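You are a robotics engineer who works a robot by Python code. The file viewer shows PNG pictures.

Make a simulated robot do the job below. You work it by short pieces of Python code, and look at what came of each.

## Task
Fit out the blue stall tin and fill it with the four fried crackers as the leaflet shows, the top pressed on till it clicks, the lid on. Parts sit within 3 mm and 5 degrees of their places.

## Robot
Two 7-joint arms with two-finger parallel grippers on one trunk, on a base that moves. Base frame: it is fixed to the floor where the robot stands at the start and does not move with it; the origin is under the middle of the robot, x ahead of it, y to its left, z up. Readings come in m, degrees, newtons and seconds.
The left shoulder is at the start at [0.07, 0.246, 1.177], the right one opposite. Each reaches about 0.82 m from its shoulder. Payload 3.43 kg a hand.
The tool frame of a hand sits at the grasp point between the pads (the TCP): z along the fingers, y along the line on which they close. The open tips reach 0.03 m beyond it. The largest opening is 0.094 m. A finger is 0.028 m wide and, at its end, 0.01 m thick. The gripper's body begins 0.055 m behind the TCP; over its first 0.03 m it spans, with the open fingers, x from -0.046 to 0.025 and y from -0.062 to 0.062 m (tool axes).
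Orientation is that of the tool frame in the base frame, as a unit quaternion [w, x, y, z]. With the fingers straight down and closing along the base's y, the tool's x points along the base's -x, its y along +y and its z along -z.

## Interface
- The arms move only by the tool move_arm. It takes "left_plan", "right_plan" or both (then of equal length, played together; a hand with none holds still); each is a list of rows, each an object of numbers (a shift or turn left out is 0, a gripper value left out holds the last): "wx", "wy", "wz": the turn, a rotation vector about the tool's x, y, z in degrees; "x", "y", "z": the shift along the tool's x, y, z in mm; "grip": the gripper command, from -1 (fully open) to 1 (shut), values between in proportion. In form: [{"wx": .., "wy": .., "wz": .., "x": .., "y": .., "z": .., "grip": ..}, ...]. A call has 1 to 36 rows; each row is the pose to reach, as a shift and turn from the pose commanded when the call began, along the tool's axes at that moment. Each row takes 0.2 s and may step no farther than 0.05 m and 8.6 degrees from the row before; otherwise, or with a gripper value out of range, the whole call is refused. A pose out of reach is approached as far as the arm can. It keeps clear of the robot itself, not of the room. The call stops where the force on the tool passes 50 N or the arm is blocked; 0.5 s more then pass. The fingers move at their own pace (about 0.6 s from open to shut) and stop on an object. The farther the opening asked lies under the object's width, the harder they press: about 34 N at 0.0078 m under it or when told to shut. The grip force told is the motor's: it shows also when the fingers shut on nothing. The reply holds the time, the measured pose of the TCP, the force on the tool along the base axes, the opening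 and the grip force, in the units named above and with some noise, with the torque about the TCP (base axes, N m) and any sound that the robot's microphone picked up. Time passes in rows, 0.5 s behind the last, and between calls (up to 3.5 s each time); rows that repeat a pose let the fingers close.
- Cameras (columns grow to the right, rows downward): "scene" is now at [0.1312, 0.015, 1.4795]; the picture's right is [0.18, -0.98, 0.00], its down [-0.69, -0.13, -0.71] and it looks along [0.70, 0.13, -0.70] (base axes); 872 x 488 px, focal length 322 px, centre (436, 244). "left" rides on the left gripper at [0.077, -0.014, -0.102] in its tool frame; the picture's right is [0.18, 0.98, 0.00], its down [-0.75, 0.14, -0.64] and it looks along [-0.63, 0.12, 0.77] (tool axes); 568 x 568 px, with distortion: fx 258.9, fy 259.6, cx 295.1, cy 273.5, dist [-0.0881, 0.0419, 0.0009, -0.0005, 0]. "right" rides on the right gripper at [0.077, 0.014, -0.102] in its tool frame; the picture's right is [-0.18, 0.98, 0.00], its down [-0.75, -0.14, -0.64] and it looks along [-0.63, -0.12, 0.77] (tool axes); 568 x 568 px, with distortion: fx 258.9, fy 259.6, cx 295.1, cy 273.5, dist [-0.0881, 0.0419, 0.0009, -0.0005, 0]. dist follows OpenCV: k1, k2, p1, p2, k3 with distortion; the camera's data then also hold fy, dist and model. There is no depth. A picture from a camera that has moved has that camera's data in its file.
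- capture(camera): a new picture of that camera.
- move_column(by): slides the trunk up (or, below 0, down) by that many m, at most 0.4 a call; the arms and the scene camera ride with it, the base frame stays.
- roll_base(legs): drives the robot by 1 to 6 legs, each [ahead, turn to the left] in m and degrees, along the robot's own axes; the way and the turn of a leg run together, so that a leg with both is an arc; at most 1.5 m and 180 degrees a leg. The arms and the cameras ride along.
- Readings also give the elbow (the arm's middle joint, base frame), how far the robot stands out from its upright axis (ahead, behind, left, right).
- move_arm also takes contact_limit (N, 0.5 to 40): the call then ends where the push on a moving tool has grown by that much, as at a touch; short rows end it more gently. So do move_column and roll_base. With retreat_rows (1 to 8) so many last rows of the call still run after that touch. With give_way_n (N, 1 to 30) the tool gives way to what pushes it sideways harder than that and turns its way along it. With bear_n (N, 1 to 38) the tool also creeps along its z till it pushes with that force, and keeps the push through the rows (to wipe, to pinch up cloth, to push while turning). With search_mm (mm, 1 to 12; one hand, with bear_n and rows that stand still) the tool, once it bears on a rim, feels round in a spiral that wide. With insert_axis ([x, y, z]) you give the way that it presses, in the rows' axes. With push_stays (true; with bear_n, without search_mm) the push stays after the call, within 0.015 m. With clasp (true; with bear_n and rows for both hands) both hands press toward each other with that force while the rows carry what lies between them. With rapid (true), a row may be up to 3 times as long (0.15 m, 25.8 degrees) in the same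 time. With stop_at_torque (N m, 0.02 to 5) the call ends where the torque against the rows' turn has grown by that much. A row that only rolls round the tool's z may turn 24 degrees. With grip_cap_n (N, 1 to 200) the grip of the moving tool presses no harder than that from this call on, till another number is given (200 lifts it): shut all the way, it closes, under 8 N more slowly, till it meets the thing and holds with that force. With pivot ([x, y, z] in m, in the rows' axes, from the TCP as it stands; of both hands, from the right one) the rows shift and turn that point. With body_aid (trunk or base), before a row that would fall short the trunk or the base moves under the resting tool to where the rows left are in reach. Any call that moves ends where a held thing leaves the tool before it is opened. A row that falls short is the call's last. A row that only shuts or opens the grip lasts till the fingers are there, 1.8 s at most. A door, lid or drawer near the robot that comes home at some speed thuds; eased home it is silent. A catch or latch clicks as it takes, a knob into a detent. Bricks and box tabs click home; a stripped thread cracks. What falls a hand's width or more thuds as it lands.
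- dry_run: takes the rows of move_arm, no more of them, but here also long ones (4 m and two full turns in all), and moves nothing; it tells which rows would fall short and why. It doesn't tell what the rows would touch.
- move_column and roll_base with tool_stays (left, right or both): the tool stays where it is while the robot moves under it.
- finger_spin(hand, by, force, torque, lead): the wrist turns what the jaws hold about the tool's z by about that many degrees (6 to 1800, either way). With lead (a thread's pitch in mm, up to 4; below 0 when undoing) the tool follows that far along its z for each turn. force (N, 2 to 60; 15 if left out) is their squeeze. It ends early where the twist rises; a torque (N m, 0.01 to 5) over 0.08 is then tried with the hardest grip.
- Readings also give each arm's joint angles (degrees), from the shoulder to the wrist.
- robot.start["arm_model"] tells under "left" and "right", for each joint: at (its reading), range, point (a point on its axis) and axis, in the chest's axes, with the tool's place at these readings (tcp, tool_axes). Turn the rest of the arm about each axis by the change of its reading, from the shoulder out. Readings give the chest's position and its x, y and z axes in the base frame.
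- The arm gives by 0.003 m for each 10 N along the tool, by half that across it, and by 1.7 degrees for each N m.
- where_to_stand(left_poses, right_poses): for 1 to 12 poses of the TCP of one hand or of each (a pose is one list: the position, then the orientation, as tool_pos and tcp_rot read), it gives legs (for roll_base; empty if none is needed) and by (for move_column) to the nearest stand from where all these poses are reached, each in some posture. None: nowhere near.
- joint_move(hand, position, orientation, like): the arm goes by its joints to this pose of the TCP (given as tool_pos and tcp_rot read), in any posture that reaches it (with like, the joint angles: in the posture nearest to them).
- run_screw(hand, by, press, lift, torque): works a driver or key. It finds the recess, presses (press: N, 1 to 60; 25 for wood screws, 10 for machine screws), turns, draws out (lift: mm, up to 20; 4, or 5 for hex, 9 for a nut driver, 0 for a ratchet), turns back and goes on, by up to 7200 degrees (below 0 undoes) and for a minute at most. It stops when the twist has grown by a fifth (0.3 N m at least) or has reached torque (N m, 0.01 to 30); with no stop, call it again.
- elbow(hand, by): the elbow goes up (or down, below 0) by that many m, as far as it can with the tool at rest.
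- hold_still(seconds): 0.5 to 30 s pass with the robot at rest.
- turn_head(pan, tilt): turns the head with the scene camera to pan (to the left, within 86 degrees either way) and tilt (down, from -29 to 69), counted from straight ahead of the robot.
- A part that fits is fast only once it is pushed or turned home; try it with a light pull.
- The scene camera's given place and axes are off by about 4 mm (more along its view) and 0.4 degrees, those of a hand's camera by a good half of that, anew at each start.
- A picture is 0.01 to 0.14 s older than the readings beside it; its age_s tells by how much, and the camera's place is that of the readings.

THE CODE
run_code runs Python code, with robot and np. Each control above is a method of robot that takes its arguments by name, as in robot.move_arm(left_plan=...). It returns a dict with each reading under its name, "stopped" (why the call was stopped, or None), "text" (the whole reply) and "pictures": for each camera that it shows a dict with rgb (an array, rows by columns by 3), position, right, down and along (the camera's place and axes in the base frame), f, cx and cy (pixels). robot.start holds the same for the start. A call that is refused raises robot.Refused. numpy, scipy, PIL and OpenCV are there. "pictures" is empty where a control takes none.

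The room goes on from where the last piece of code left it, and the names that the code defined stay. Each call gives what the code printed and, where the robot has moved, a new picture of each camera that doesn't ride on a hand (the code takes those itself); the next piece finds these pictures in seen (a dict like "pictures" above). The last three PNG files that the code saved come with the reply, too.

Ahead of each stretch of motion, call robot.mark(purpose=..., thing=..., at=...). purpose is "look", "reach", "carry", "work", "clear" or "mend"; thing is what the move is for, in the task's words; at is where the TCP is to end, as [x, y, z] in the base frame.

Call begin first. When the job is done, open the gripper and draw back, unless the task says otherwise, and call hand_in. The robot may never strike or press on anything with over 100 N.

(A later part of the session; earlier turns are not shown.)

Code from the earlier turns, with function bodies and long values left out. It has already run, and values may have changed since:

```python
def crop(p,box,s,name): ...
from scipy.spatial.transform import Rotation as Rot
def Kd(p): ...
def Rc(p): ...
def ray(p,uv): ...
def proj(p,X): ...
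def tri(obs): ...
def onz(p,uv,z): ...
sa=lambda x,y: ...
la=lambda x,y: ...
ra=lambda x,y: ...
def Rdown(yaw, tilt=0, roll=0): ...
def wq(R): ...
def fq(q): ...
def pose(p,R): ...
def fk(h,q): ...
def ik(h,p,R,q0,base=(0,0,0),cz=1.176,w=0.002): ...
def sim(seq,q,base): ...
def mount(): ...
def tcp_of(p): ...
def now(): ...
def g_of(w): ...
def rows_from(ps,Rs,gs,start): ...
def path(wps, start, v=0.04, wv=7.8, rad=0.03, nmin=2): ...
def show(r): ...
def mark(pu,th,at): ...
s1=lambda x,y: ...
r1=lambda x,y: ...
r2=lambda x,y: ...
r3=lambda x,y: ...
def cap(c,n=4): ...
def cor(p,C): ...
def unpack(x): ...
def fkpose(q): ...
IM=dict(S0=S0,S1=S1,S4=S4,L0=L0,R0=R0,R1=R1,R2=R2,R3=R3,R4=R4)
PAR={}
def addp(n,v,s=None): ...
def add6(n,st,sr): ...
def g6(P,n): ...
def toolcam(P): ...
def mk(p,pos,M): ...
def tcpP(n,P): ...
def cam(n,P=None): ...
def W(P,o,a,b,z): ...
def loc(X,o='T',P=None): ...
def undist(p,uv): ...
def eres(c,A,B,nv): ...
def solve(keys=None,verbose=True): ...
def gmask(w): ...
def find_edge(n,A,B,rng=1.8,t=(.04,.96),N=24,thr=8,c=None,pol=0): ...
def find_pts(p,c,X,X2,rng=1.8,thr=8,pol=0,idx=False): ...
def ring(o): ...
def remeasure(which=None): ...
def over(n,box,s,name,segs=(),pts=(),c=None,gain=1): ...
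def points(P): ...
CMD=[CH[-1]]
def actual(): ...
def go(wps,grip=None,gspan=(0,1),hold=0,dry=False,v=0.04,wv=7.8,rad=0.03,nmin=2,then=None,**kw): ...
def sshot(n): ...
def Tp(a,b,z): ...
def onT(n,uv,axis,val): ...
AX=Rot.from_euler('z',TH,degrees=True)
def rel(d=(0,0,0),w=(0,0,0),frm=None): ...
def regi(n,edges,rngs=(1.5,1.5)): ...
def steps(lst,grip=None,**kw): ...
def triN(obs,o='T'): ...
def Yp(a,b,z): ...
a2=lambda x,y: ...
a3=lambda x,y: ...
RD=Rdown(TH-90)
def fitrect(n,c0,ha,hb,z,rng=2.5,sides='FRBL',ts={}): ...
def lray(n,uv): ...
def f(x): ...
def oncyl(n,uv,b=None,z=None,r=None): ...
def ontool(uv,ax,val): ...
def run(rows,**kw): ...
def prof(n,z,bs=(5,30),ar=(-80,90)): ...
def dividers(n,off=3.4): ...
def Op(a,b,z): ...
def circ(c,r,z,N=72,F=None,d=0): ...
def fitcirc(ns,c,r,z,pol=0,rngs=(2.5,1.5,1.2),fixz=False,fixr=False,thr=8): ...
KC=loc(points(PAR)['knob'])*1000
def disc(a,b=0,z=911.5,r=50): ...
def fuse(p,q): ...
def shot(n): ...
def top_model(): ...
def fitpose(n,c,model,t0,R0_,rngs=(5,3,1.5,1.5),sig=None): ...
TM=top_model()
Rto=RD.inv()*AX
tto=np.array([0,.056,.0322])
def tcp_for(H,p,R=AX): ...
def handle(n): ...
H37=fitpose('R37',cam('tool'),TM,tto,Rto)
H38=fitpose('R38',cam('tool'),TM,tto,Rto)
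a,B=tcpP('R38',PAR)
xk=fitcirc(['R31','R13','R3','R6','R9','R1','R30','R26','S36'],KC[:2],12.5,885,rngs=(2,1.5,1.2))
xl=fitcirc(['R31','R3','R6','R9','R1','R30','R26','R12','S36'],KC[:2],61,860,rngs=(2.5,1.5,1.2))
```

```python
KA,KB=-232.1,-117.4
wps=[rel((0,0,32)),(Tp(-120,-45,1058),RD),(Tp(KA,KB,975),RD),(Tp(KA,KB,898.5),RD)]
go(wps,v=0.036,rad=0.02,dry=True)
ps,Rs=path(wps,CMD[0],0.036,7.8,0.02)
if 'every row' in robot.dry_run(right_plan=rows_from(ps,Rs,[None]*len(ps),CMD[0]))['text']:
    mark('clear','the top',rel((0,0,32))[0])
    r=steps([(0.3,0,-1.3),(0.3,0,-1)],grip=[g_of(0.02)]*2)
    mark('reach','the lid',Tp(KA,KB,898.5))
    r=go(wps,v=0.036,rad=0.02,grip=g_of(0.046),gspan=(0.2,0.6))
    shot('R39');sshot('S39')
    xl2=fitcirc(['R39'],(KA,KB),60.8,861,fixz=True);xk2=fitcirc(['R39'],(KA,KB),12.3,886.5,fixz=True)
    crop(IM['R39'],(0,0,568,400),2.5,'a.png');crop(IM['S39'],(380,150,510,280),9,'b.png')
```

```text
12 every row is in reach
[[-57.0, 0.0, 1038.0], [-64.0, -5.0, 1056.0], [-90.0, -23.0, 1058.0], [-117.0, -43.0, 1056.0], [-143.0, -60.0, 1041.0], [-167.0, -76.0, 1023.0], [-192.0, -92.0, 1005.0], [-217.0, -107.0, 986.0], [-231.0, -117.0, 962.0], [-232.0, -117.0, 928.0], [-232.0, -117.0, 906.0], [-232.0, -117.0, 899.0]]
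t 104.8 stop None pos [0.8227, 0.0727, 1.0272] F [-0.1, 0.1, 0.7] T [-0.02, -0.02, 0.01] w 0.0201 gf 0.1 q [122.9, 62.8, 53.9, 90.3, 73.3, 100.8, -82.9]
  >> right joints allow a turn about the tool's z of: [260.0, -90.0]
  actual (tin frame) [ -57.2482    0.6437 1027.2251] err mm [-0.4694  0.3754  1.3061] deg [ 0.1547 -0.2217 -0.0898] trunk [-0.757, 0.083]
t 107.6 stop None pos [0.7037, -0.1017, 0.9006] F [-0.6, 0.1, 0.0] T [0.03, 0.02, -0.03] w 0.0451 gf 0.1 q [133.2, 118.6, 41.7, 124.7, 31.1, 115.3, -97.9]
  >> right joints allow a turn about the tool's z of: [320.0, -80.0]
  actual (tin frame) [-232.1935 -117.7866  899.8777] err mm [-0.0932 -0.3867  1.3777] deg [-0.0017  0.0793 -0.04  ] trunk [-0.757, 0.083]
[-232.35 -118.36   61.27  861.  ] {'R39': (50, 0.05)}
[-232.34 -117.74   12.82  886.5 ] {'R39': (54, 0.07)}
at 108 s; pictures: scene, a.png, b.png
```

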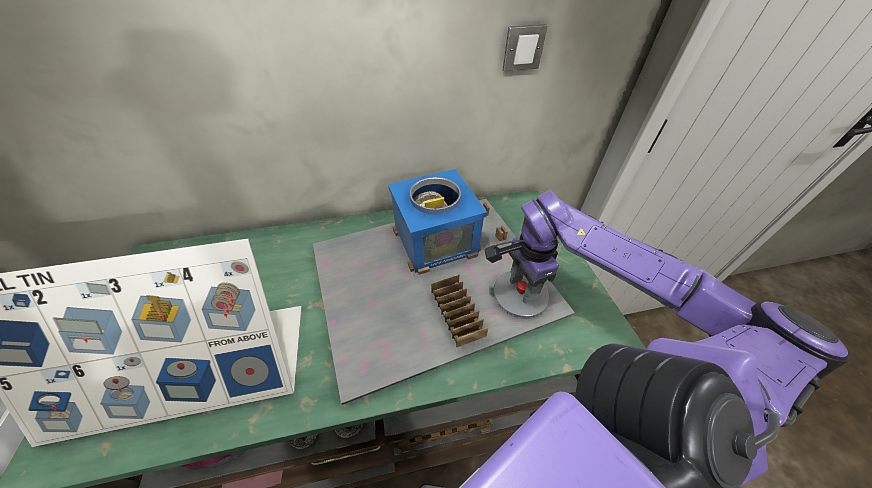

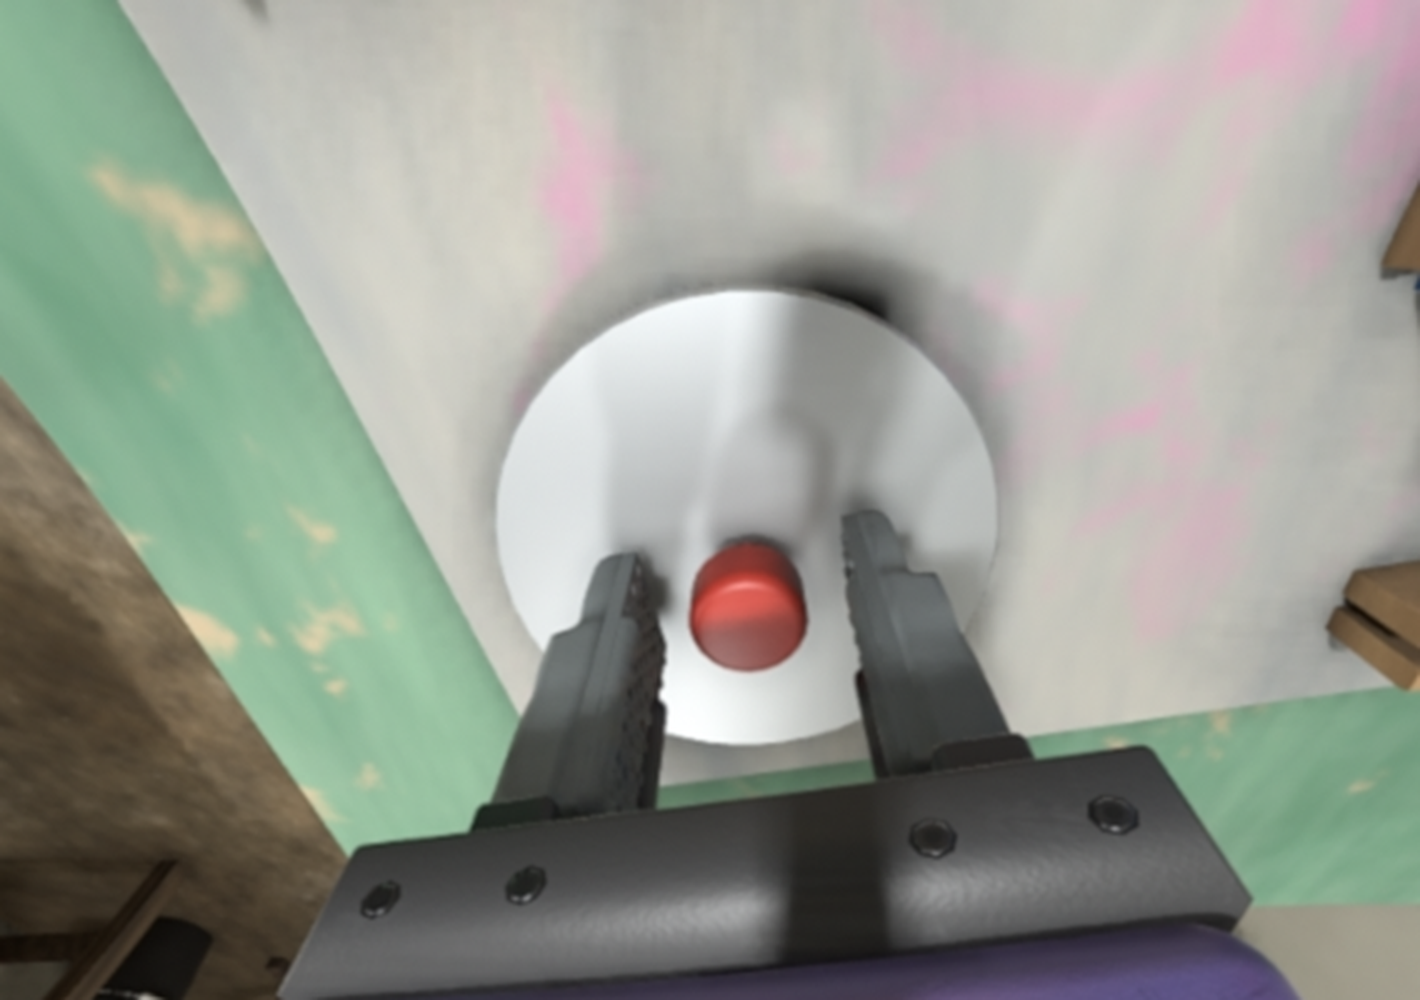

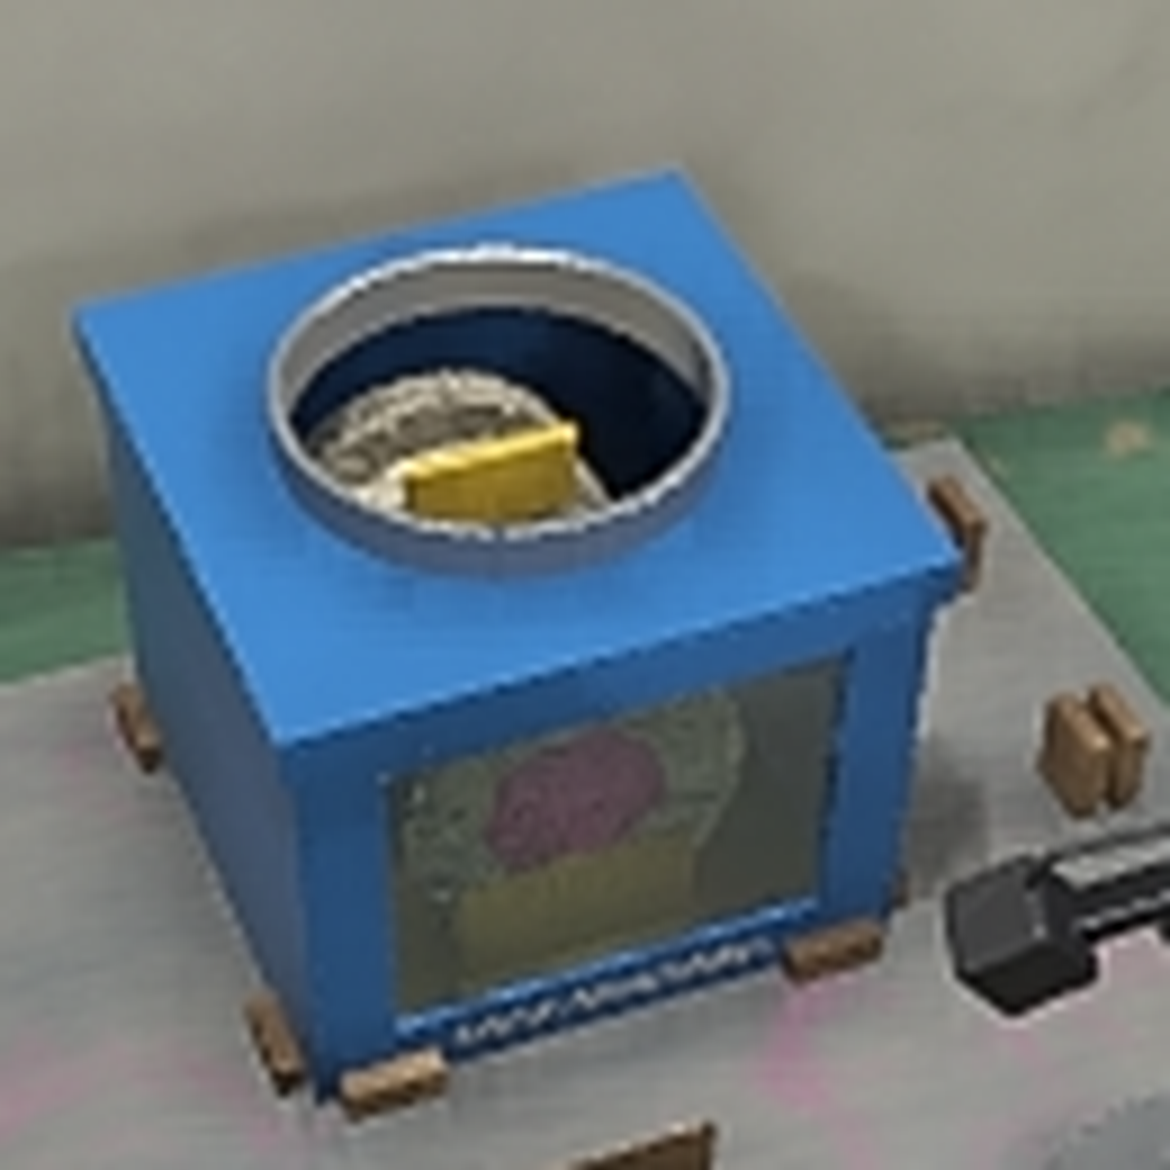

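```python
r=run([dict(grip=1.0)],grip_cap_n=25)
shot('R40')
if 0.02<r['right_gripper_width']<0.028 and r['right_finger_force']>10:
    mark('carry','the lid',Tp(0,0,1049))
    wps=[(Tp(KA,KB,1010),RD),(Tp(-185,-95,1084),RD),(Tp(-6,-3,1084),RD),(Tp(-0.3,0.3,1064),RD)]
    go(wps,v=0.036,rad=0.02,dry=True)
    r=go(wps,v=0.036,rad=0.02)
    shot('R41');sshot('S41')
    crop(IM['R41'],(0,0,568,400),2.5,'a.png');crop(IM['S41'],(380,140,510,270),9,'b.png')
```

```text
t 109.1 stop None pos [0.7033, -0.1018, 0.9002] F [-0.3, 0.0, -0.3] T [0.01, 0.0, 0.01] w 0.0248 gf 20.4 q [133.1, 118.6, 41.7, 124.7, 31.1, 115.2, -97.9]
  >> right_mean force: [-0.08, -0.04, 0.01]
  >> right joints allow a turn about the tool's z of: [320.0, -80.0]
  actual (tin frame) [-232.5089 -117.8114  899.4281] err mm [-0.4086 -0.4116  0.9281] deg [-0.0091  0.0956 -0.0154] trunk [-0.757, 0.083]
14 every row is in reach
[[-232.0, -117.0, 910.0], [-232.0, -117.0, 937.0], [-232.0, -117.0, 973.0], [-230.0, -116.0, 1008.0], [-214.0, -109.0, 1038.0], [-196.0, -100.0, 1067.0], [-172.0, -88.0, 1084.0], [-140.0, -72.0, 1084.0], [-109.0, -56.0, 1084.0], [-77.0, -40.0, 1084.0], [-45.0, -23.0, 1084.0], [-15.0, -8.0, 1082.0], [-2.0, -1.0, 1071.0], [-0.0, 0.0, 1064.0]]
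t 112.6 stop None pos [0.8765, 0.0928, 1.0648] F [0.2, -0.2, -0.5] T [-0.01, -0.03, 0.0] w 0.0248 gf 20.5 q [115.4, 53.0, 63.5, 70.2, 70.9, 109.2, -94.9]
  >> right joints allow a turn about the tool's z of: [270.0, -70.0]
  actual (tin frame) [   0.023     0.2725 1064.9276] err mm [ 0.3231 -0.0273  0.9276] deg [ 0.0064  0.0652 -0.0663] trunk [-0.757, 0.083]
at 113 s; pictures: scene, a.png, b.png
```

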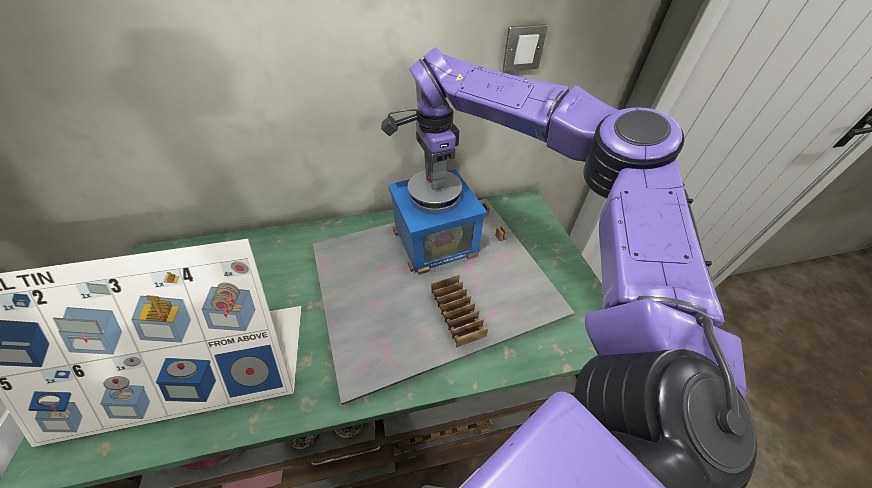

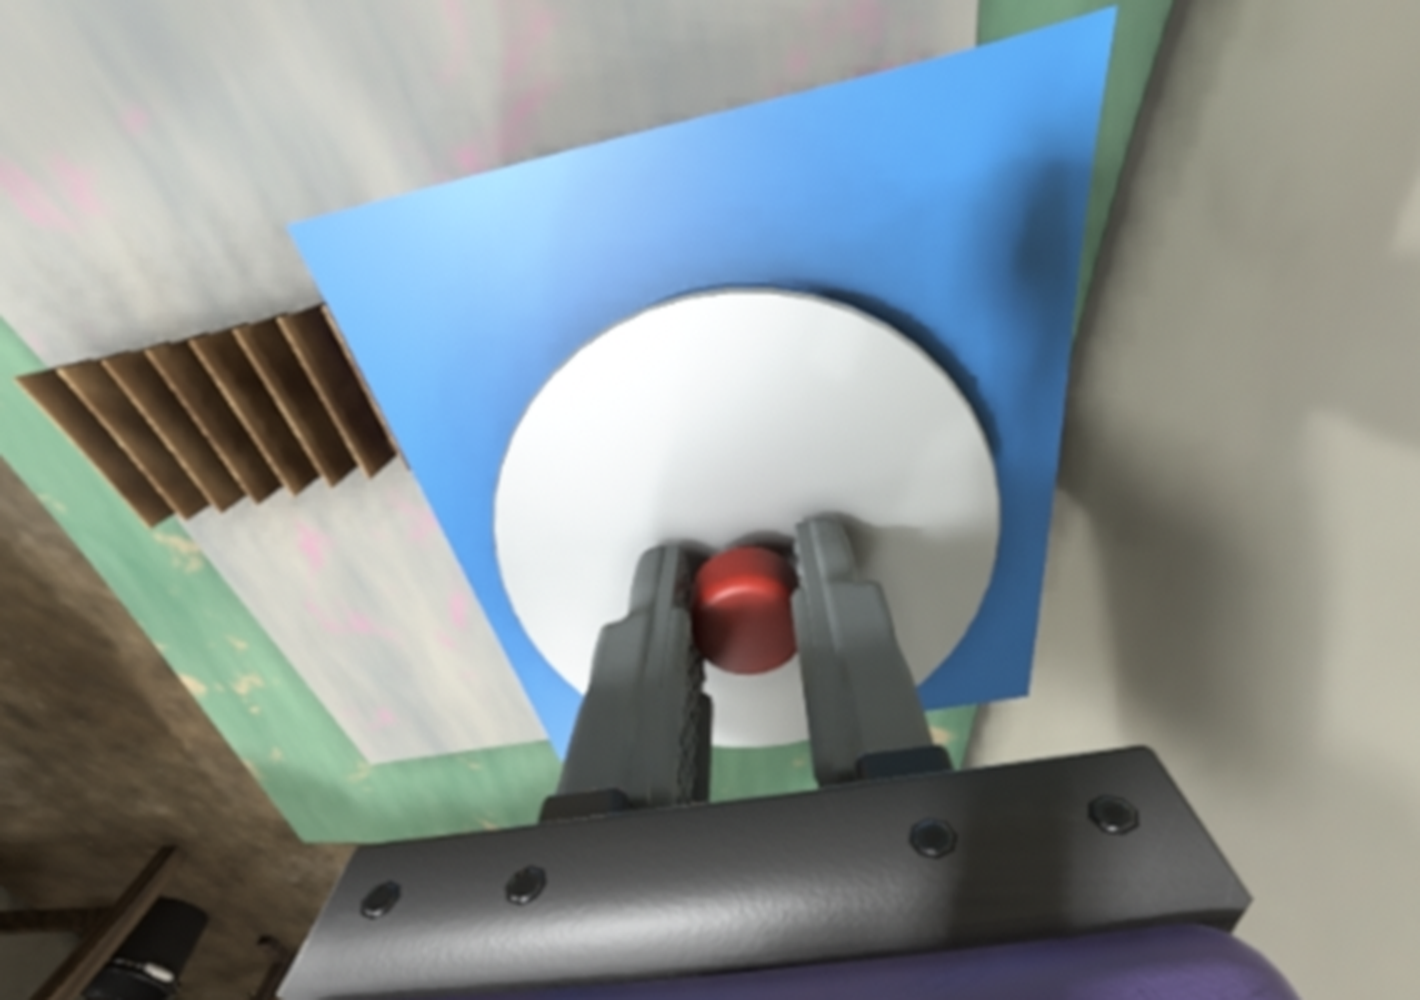

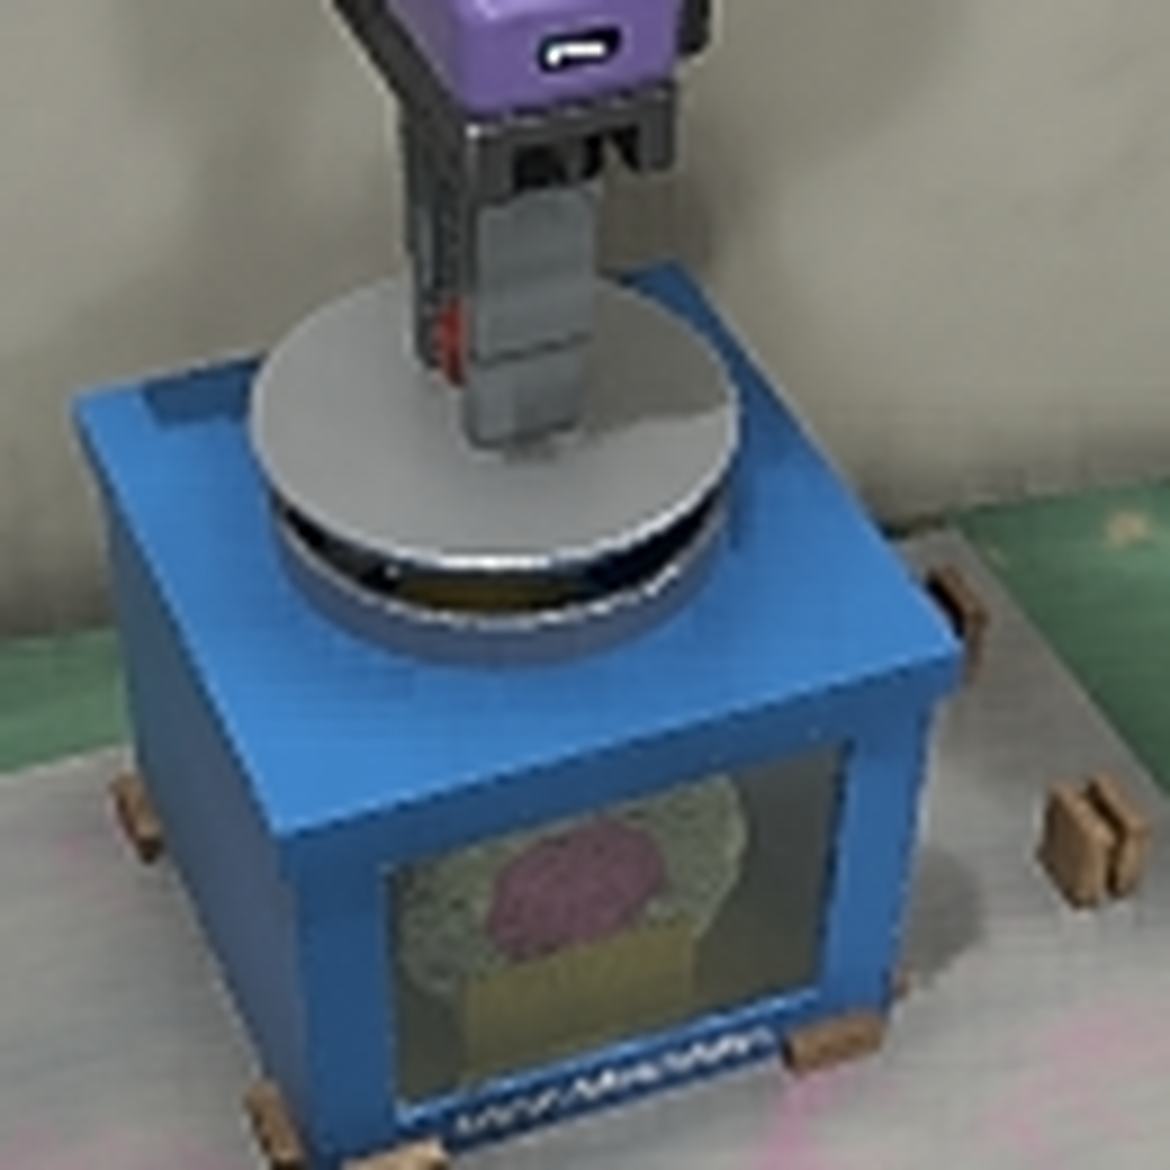

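```python
TMs=tuple(m[:200] for m in TM)
tt=np.linspace(0,2*np.pi,120,endpoint=False)
LM=(np.c_[.061*np.cos(tt),.061*np.sin(tt),0*tt],np.c_[-np.sin(tt),np.cos(tt),0*tt],np.zeros(120,int))
def lidrel(n,zl):
    sg=np.r_[[.003]*3,[.001]*3];c=cam(n)
    A=fitpose(n,c,TMs,Tp(0,0,993),AX,rngs=(3,1.5,1.2),sig=sg);B=fitpose(n,c,LM,Tp(0,0,zl),AX,rngs=(3,1.5,1.2),sig=sg)
    print('lid minus top',AX.inv().apply(B[0]-A[0])*1000)
lidrel('R41',1026.5);lidrel('S41',1026.5)
```

```text
R41 143 med res 0.1 d(mm,obj axes) [-0.5839 -0.1477 -0.0266] rot [ 0.0482 -0.0027 -0.1921]
R41 74 med res 0.13 d(mm,obj axes) [-0.0566 -0.0161  1.4975] rot [ 0.0235  0.0186 -0.    ]
lid minus top [ 0.5273  0.1316 35.0241]
S41 188 med res 0.1 d(mm,obj axes) [-1.1095  0.0972  2.2184] rot [-0.0026 -0.0478 -0.0307]
S41 112 med res 0.11 d(mm,obj axes) [-3.4129  1.8141  5.4418] rot [-0.0176 -0.0402 -0.    ]
lid minus top [-2.3034  1.7168 36.7234]
at 113 s; pictures: none, as the robot has not moved
```

```python
r=steps([(-0.4,0.3,z) for z in (-2.5,-5,-7,-9,-11.5,-14,-16,-17.5,-19,-20.5,-22)],contact_limit=5)
shot('R42');sshot('S42');lidrel('R42',1010.5)
crop(IM['R42'],(0,0,568,400),2.5,'a.png');crop(IM['S42'],(380,140,510,270),9,'b.png')
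```

```text
t 114.8 stop stopped in row 9 (right hand): the force on the tool changed by as much as was asked; the commanded pose now lies on the row's line, as far along as the tool got pos [0.8763, 0.0933, 1.0526] F [1.1, -2.3, 0.9] T [-0.05, 0.02, 0.07] w 0.0248 gf 20.1 q [114.0, 53.4, 63.6, 70.9, 71.2, 107.4, -93.9]
  >> right joints allow a turn about the tool's z of: [270.0, -80.0]
  >> stopped in row 9 (right hand): the force on the tool changed by as much as was asked; the commanded pose now lies on the row's line, as far along as the tool got
  (CMD on line)
  actual (tin frame) [  -0.2501    0.0404 1051.8023] err mm [ 0.4501 -0.5595  0.5202] deg [-0.0556  0.1552  0.089 ] trunk [-0.757, 0.083]
R42 133 med res 0.1 d(mm,obj axes) [-0.3309  0.6554  0.9459] rot [ 0.0984  0.0072 -0.1114]
R42 54 med res 0.18 d(mm,obj axes) [ 0.7854 -0.0469 -0.1656] rot [ 0.0467 -0.0117  0.    ]
lid minus top [ 1.1162 -0.7024 16.3885]
at 115 s; pictures: scene, a.png, b.png
```

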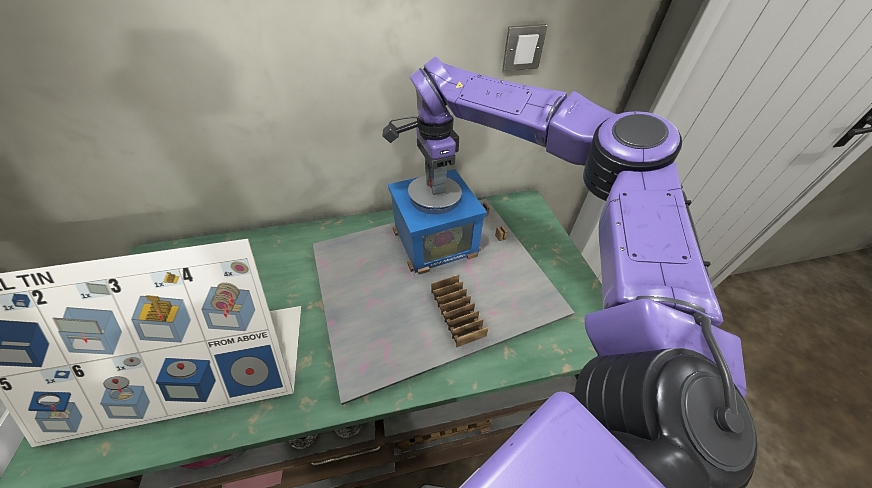

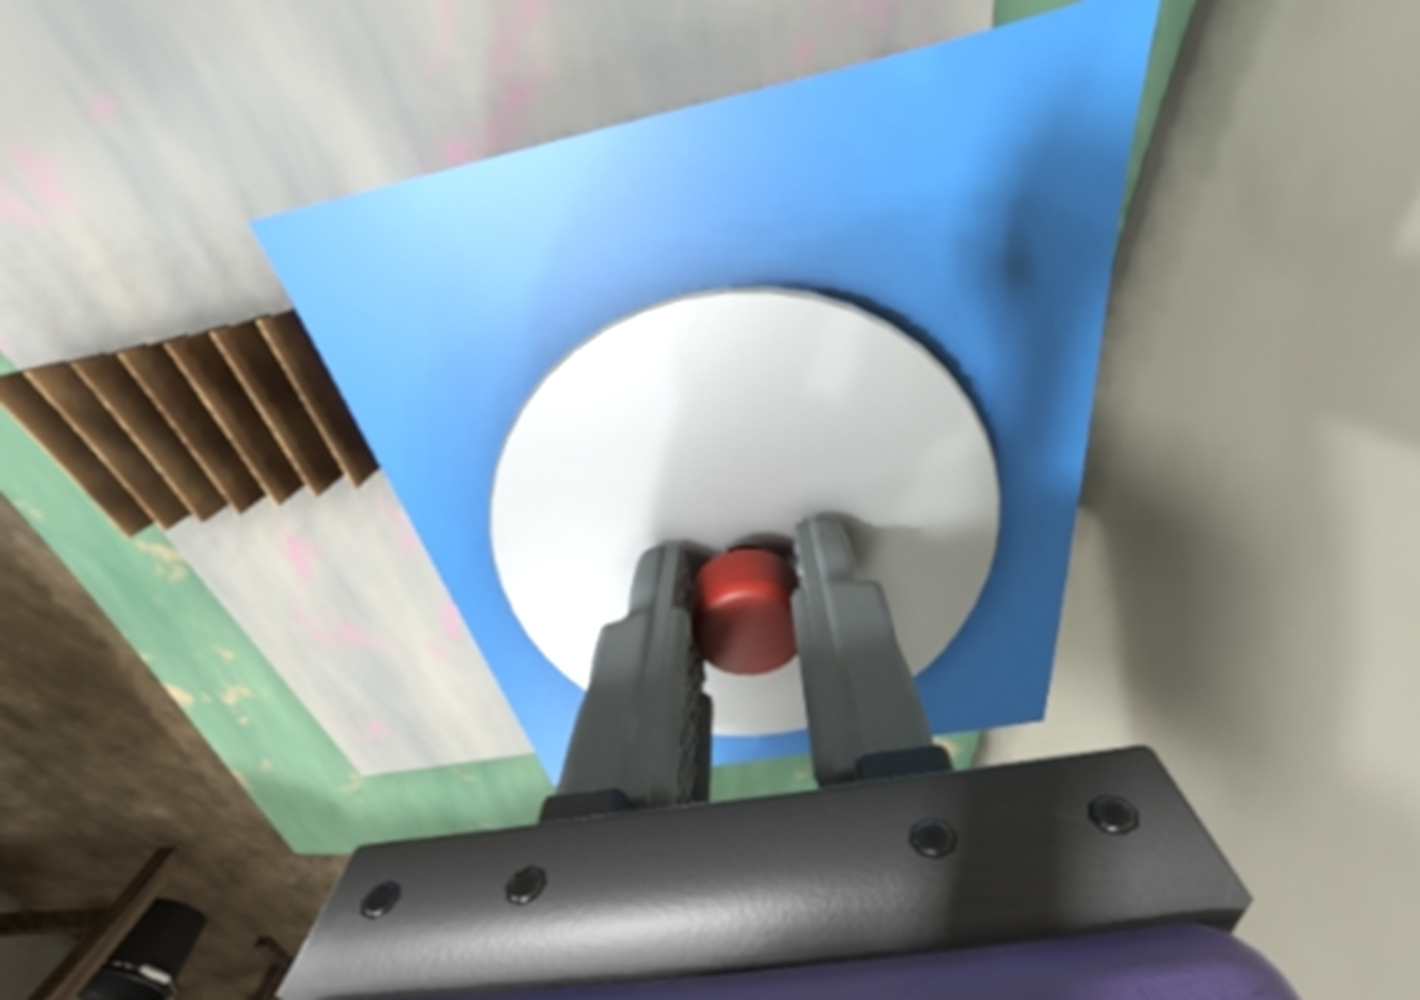

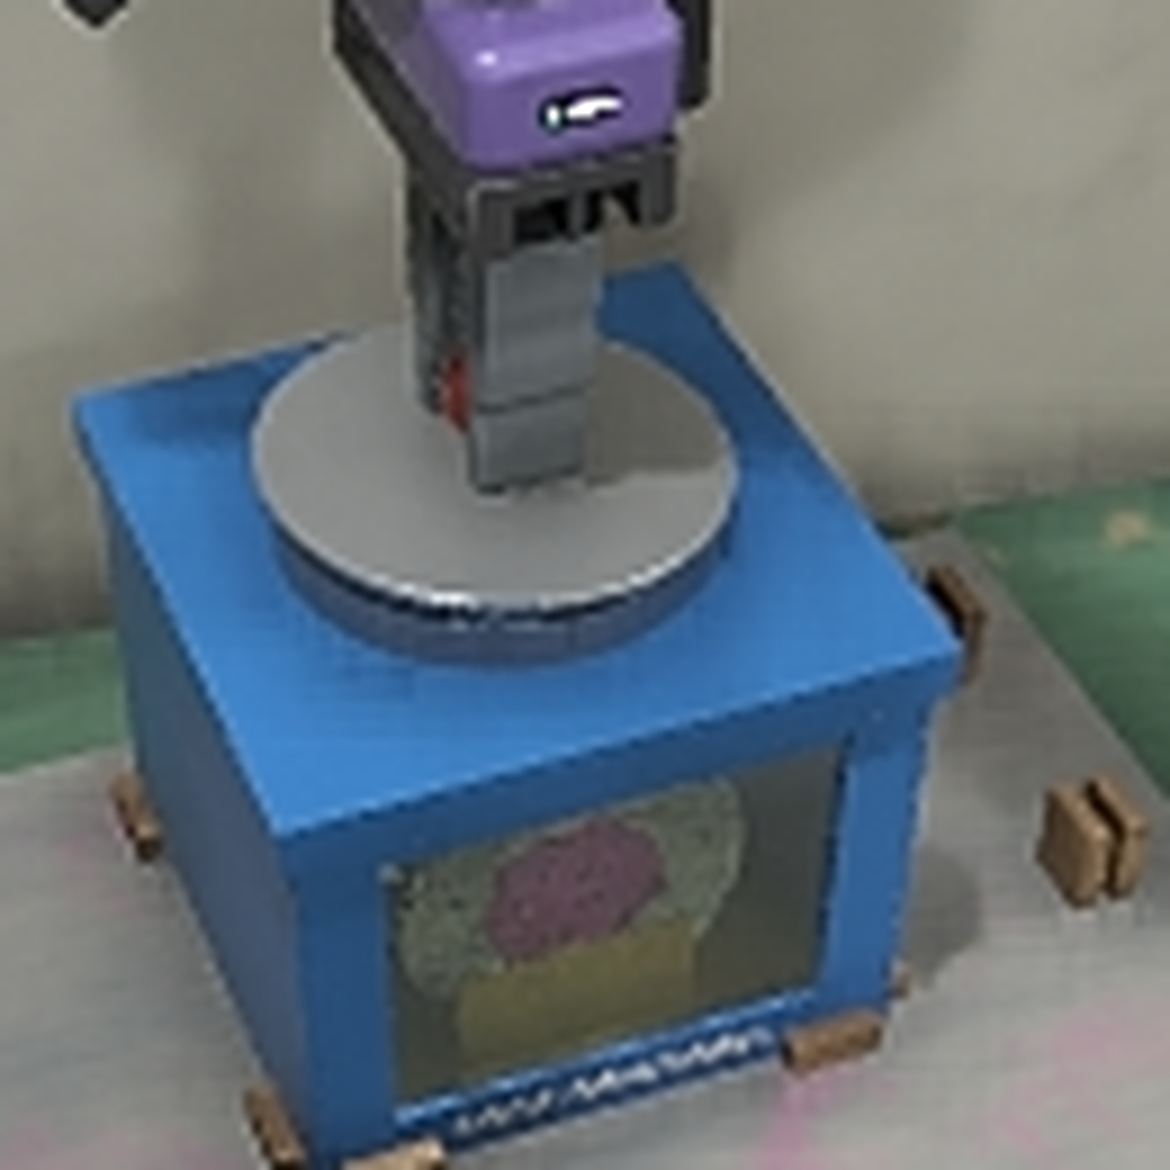

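```python
LK=(np.r_[LM[0],np.c_[.0125*np.cos(tt),.0125*np.sin(tt),0*tt+.0252][60:]],np.r_[LM[1],LM[1][60:]],np.zeros(180,int))
sg=np.r_[[.005]*3,.1,.1,.0001]
c=cam('tool');Hs={}
for n in ('R39','R40','R41','R42'):
    Hs[n]=fitpose(n,c,LK,np.array([0,0,.038]),Rto*Rot.from_rotvec([3 if n=='R42' else 0,0,0],degrees=True),rngs=(6,4,2,1.2),sig=sg)
for n in ('R41','R42'):
    A=fitpose(n,cam(n),TMs,Tp(0,0,993),AX,rngs=(3,1.5,1.2),sig=np.r_[[.003]*3,[.001]*3]);a,B=tcpP(n,PAR)
    print(n,'plug bottom minus top',AX.inv().apply(a+B.apply(Hs[n][0]+Hs[n][1].apply([0,0,-.011]))-A[0])*1000)
over('R42',(170,90,430,320),5,'a.png',[Hs['R42'][0]+Hs['R42'][1].apply(LK[0][:120]),Hs['R42'][0]+Hs['R42'][1].apply(LK[0][120:])],c=c)
```

```text
R39 140 med res 0.1 d(mm,obj axes) [-0.0741 -0.2138 -0.369 ] rot [-0.0889 -0.0189  0.    ]
R40 106 med res 0.08 d(mm,obj axes) [-0.2552 -0.3995  0.5007] rot [-0.2197 -0.1442  0.    ]
R41 107 med res 0.15 d(mm,obj axes) [-0.062  -0.2497  0.8089] rot [-0.2523 -0.0643 -0.    ]
R42 110 med res 0.16 d(mm,obj axes) [0.2064 0.819  0.8733] rot [0.7166 0.9592 0.    ]
R41 143 med res 0.1 d(mm,obj axes) [-0.5839 -0.1477 -0.0266] rot [ 0.0482 -0.0027 -0.1921]
R41 plug bottom minus top [ 0.5019  0.1275 23.7633]
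R42 133 med res 0.1 d(mm,obj axes) [-0.3309  0.6554  0.9459] rot [ 0.0984  0.0072 -0.1114]
R42 plug bottom minus top [-0.0294  0.8233  9.7947]
at 115 s; pictures: a.png
```

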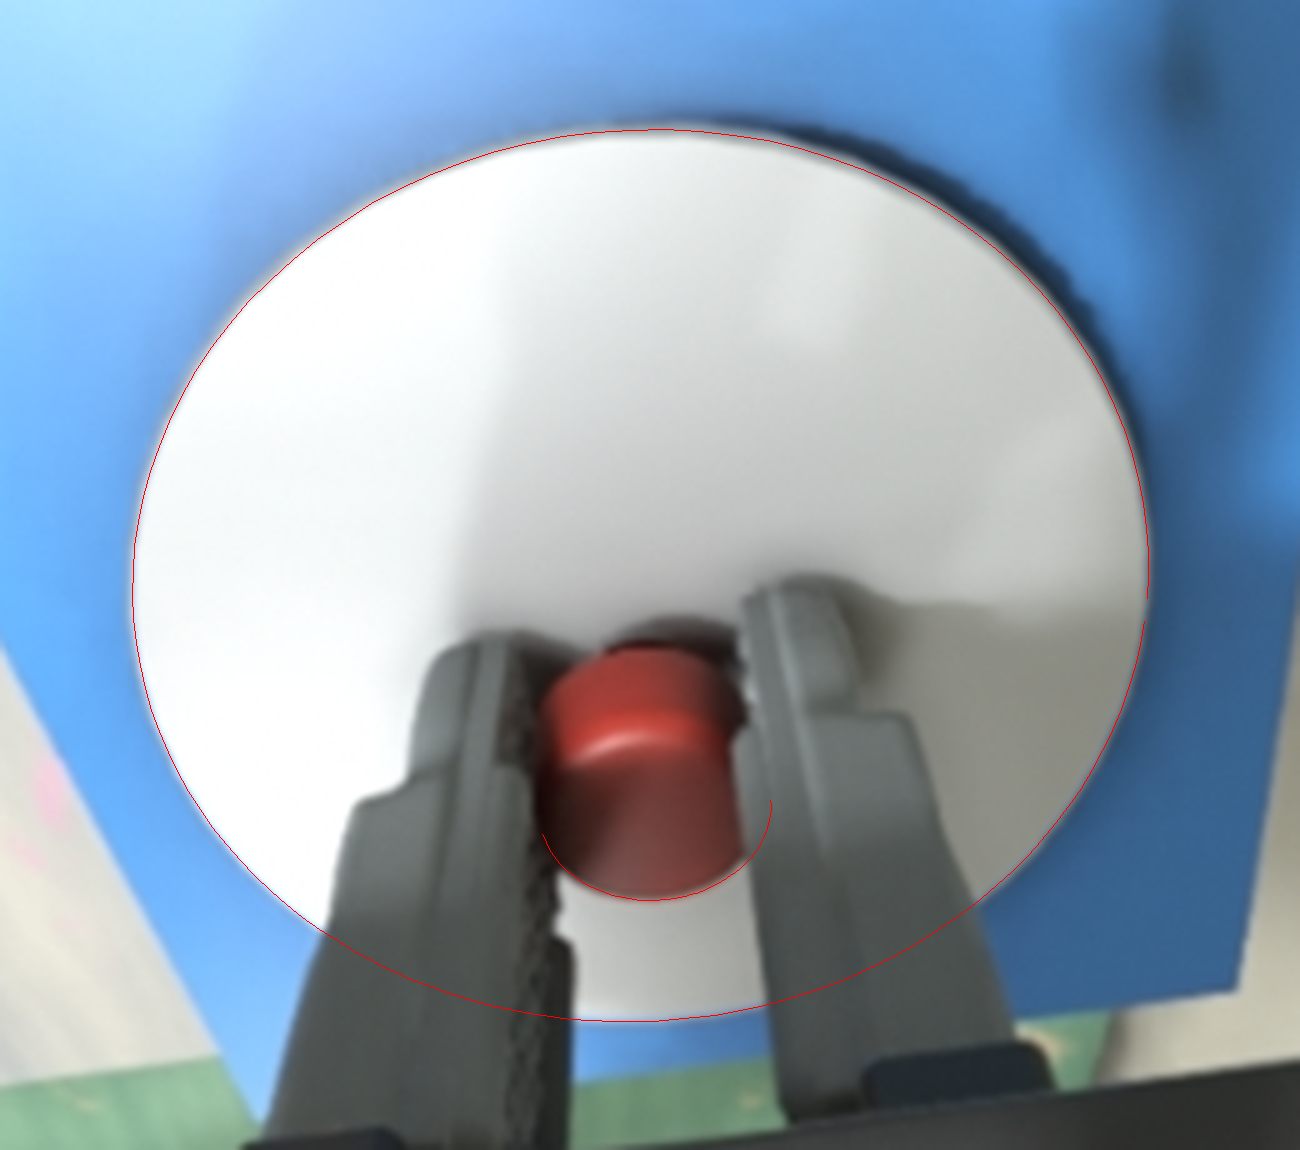

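```python
mark('mend','the lid',Tp(0,0,1047))
H=Hs['R42'];Hp=(H[0]+H[1].apply([0,0,-.011]),H[1])
p0=CMD[0][0]+CMD[0][1].apply(Hp[0]);L0_=CMD[0][1]*H[1];w0=(L0_*AX.inv()).as_rotvec();print(loc(p0)*1000,AX.inv().apply(np.degrees(w0)))
ps=[];Rs=[]
for k,dz,fr in ((.6,1.6,.85),(1,2.15,.68),(1,1.7,.52),(1,.4,.35),(.95,-1.5,.16),(.9,-3.4,0),(.88,-5,0),(.88,-6.5,0),(.88,-7.5,0)):
    p,R=tcp_for(Hp,p0+AX.apply([.00055*k,-.003*k,dz/1000]),Rot.from_rotvec(w0*fr)*AX);ps.append(p);Rs.append(R)
r=run(rows_from(ps,Rs,[None]*len(ps),CMD[0]),contact_limit=5)
shot('R43');sshot('S43')
def lidstate(n,H0):
    H=fitpose(n,cam('tool'),LK,H0[0],H0[1],rngs=(6,4,2,1.2),sig=sg)
    A=fitpose(n,cam(n),TMs,Tp(0,0,993),AX,rngs=(3,1.5,1.2),sig=np.r_[[.003]*3,[.001]*3]);a,B=tcpP(n,PAR)
    print(n,'disc minus top',AX.inv().apply(a+B.apply(H[0])-A[0])*1000,'tilt',AX.inv().apply(np.degrees((B*H[1]*AX.inv()).as_rotvec())));return H
H43=lidstate('R43',H)
crop(IM['R43'],(0,0,568,400),2.5,'a.png');crop(IM['S43'],(380,140,510,270),9,'b.png')
```

```text
[  -0.6766    2.0854 1003.2217] [3.7165 0.959  0.0251]
t 117.2 stop stopped in row 9 (right hand): the force on the tool changed by as much as was asked; the commanded pose now lies on the row's line, as far along as the tool got pos [0.8748, 0.0933, 1.0484] F [-0.2, -0.4, -0.4] T [0.02, -0.02, 0.03] w 0.0248 gf 20.5 q [114.7, 52.8, 62.1, 72.8, 68.5, 107.2, -91.4]
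  >> right joints allow a turn about the tool's z of: [270.0, -80.0]
  >> stopped in row 9 (right hand): the force on the tool changed by as much as was asked; the commanded pose now lies on the row's line, as far along as the tool got
  (CMD on line)
  actual (tin frame) [  -1.016     0.7789 1047.8204] err mm [-0.0031 -0.2601  0.4836] deg [-0.0271  0.0291 -0.084 ] trunk [-0.757, 0.083]
R43 111 med res 0.23 d(mm,obj axes) [-0.3501 -0.2598 -0.0538] rot [ 0.0895 -0.2655 -0.    ]
R43 132 med res 0.1 d(mm,obj axes) [-0.2339 -0.3555  0.7171] rot [ 0.118   0.0009 -0.2454]
R43 disc minus top [-0.3275 -0.7776 17.0018] tilt [ 0.0622 -0.2365 -0.084 ]
at 117 s; pictures: scene, a.png, b.png
```

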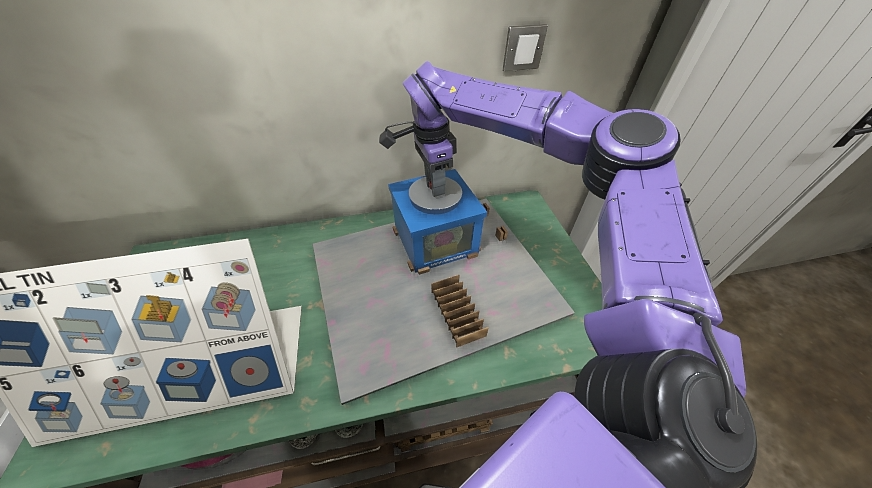

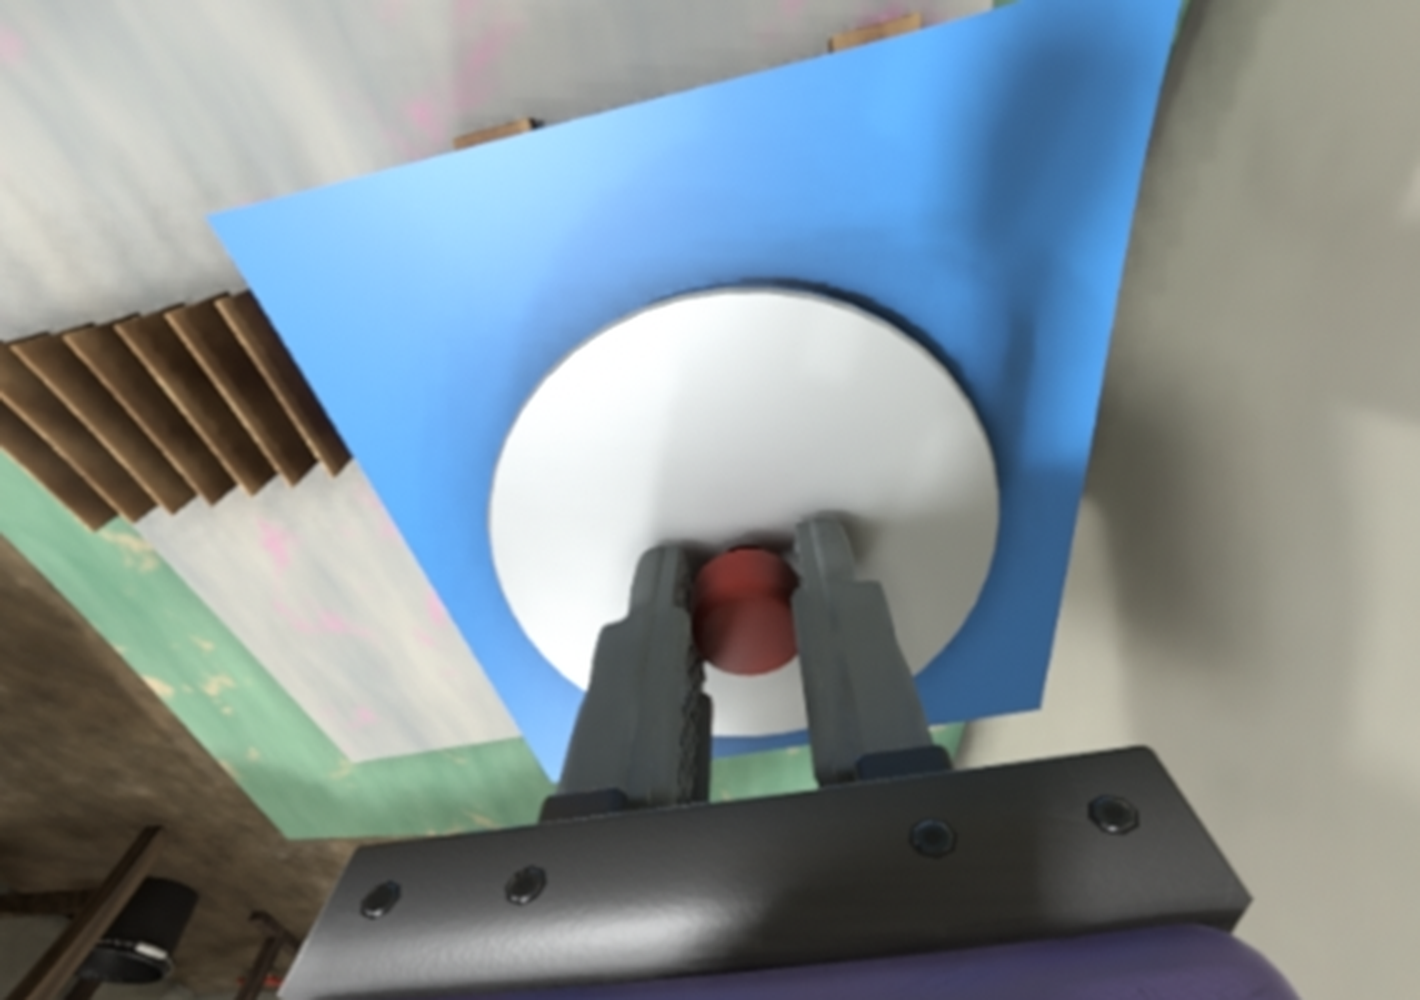

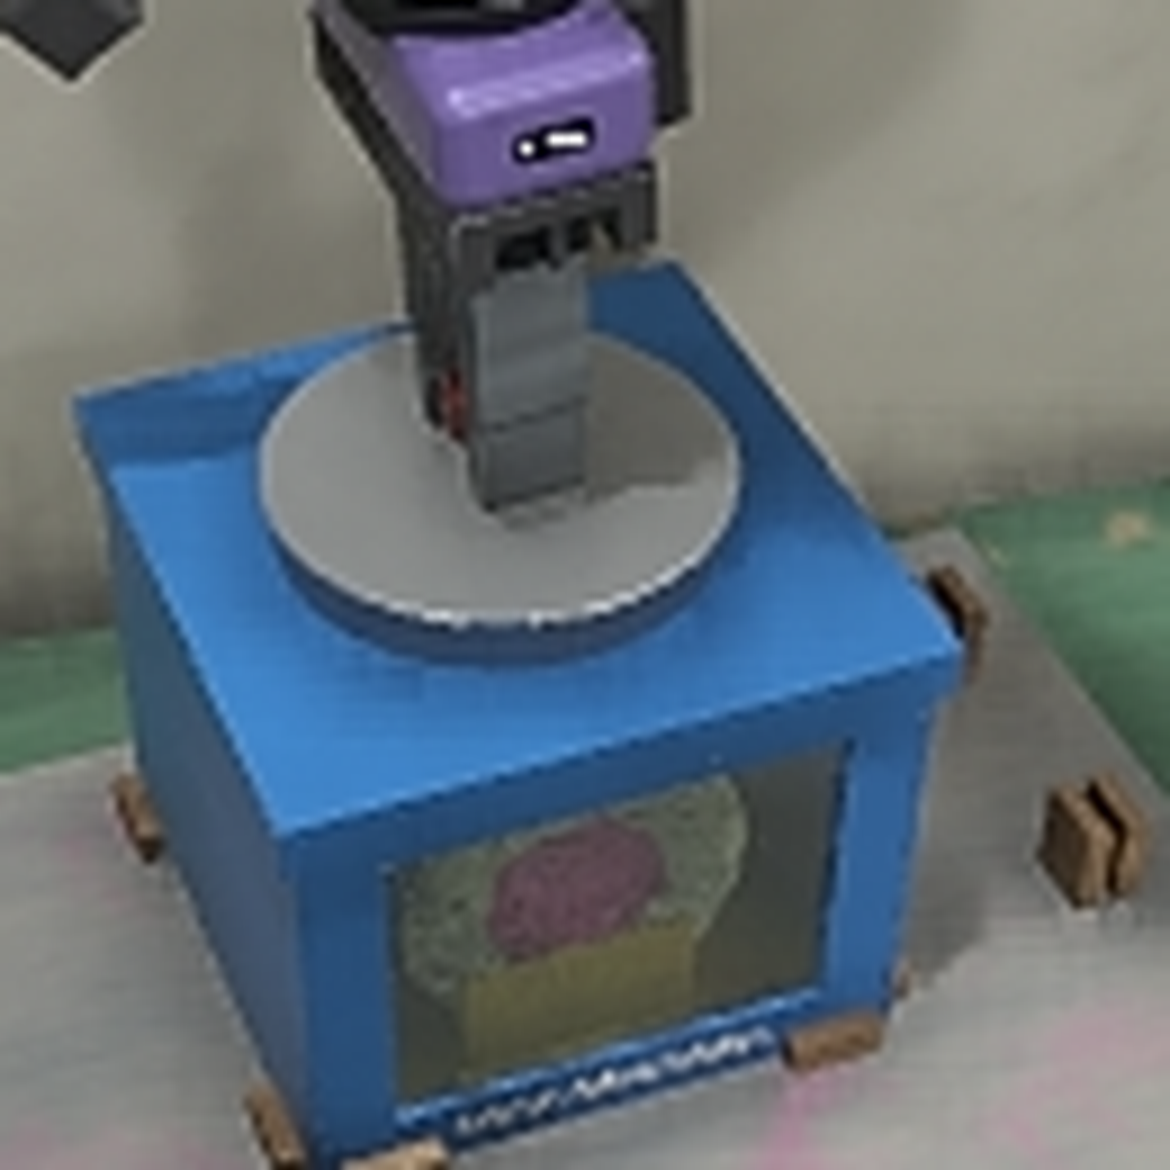

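```python
mark('work','the lid',CMD[0][0])
r=steps([(0,0,z) for z in (-2.5,-5,-7,-8,-8,-8)])
shot('R44');H44=lidstate('R44',H43)
```

```text
t 118.5 stop None pos [0.875, 0.0934, 1.048] F [2.9, -1.9, 13.2] T [-0.1, 0.09, 0.0] w 0.0249 gf 20.4 q [114.4, 52.6, 62.2, 72.4, 68.6, 106.8, -91.3]
  >> right_mean force: [3.09, -0.85, 12.92]
  >> right joints allow a turn about the tool's z of: [270.0, -80.0]
  actual (tin frame) [  -0.7144    0.7984 1046.9345] err mm [ 0.2986 -0.2403  7.5977] deg [-0.0742 -0.1855 -0.1636] trunk [-0.757, 0.083]
  !! far from the commanded pose
R44 113 med res 0.2 d(mm,obj axes) [-0.1325 -0.0141  0.137 ] rot [-0.0283  0.5787 -0.    ]
R44 131 med res 0.1 d(mm,obj axes) [-0.3035 -0.422   0.1747] rot [ 0.0913  0.0009 -0.2761]
R44 disc minus top [ 0.0464 -0.7364 16.7977] tilt [-0.0125  0.1276 -0.1633]
at 119 s; pictures: scene
```

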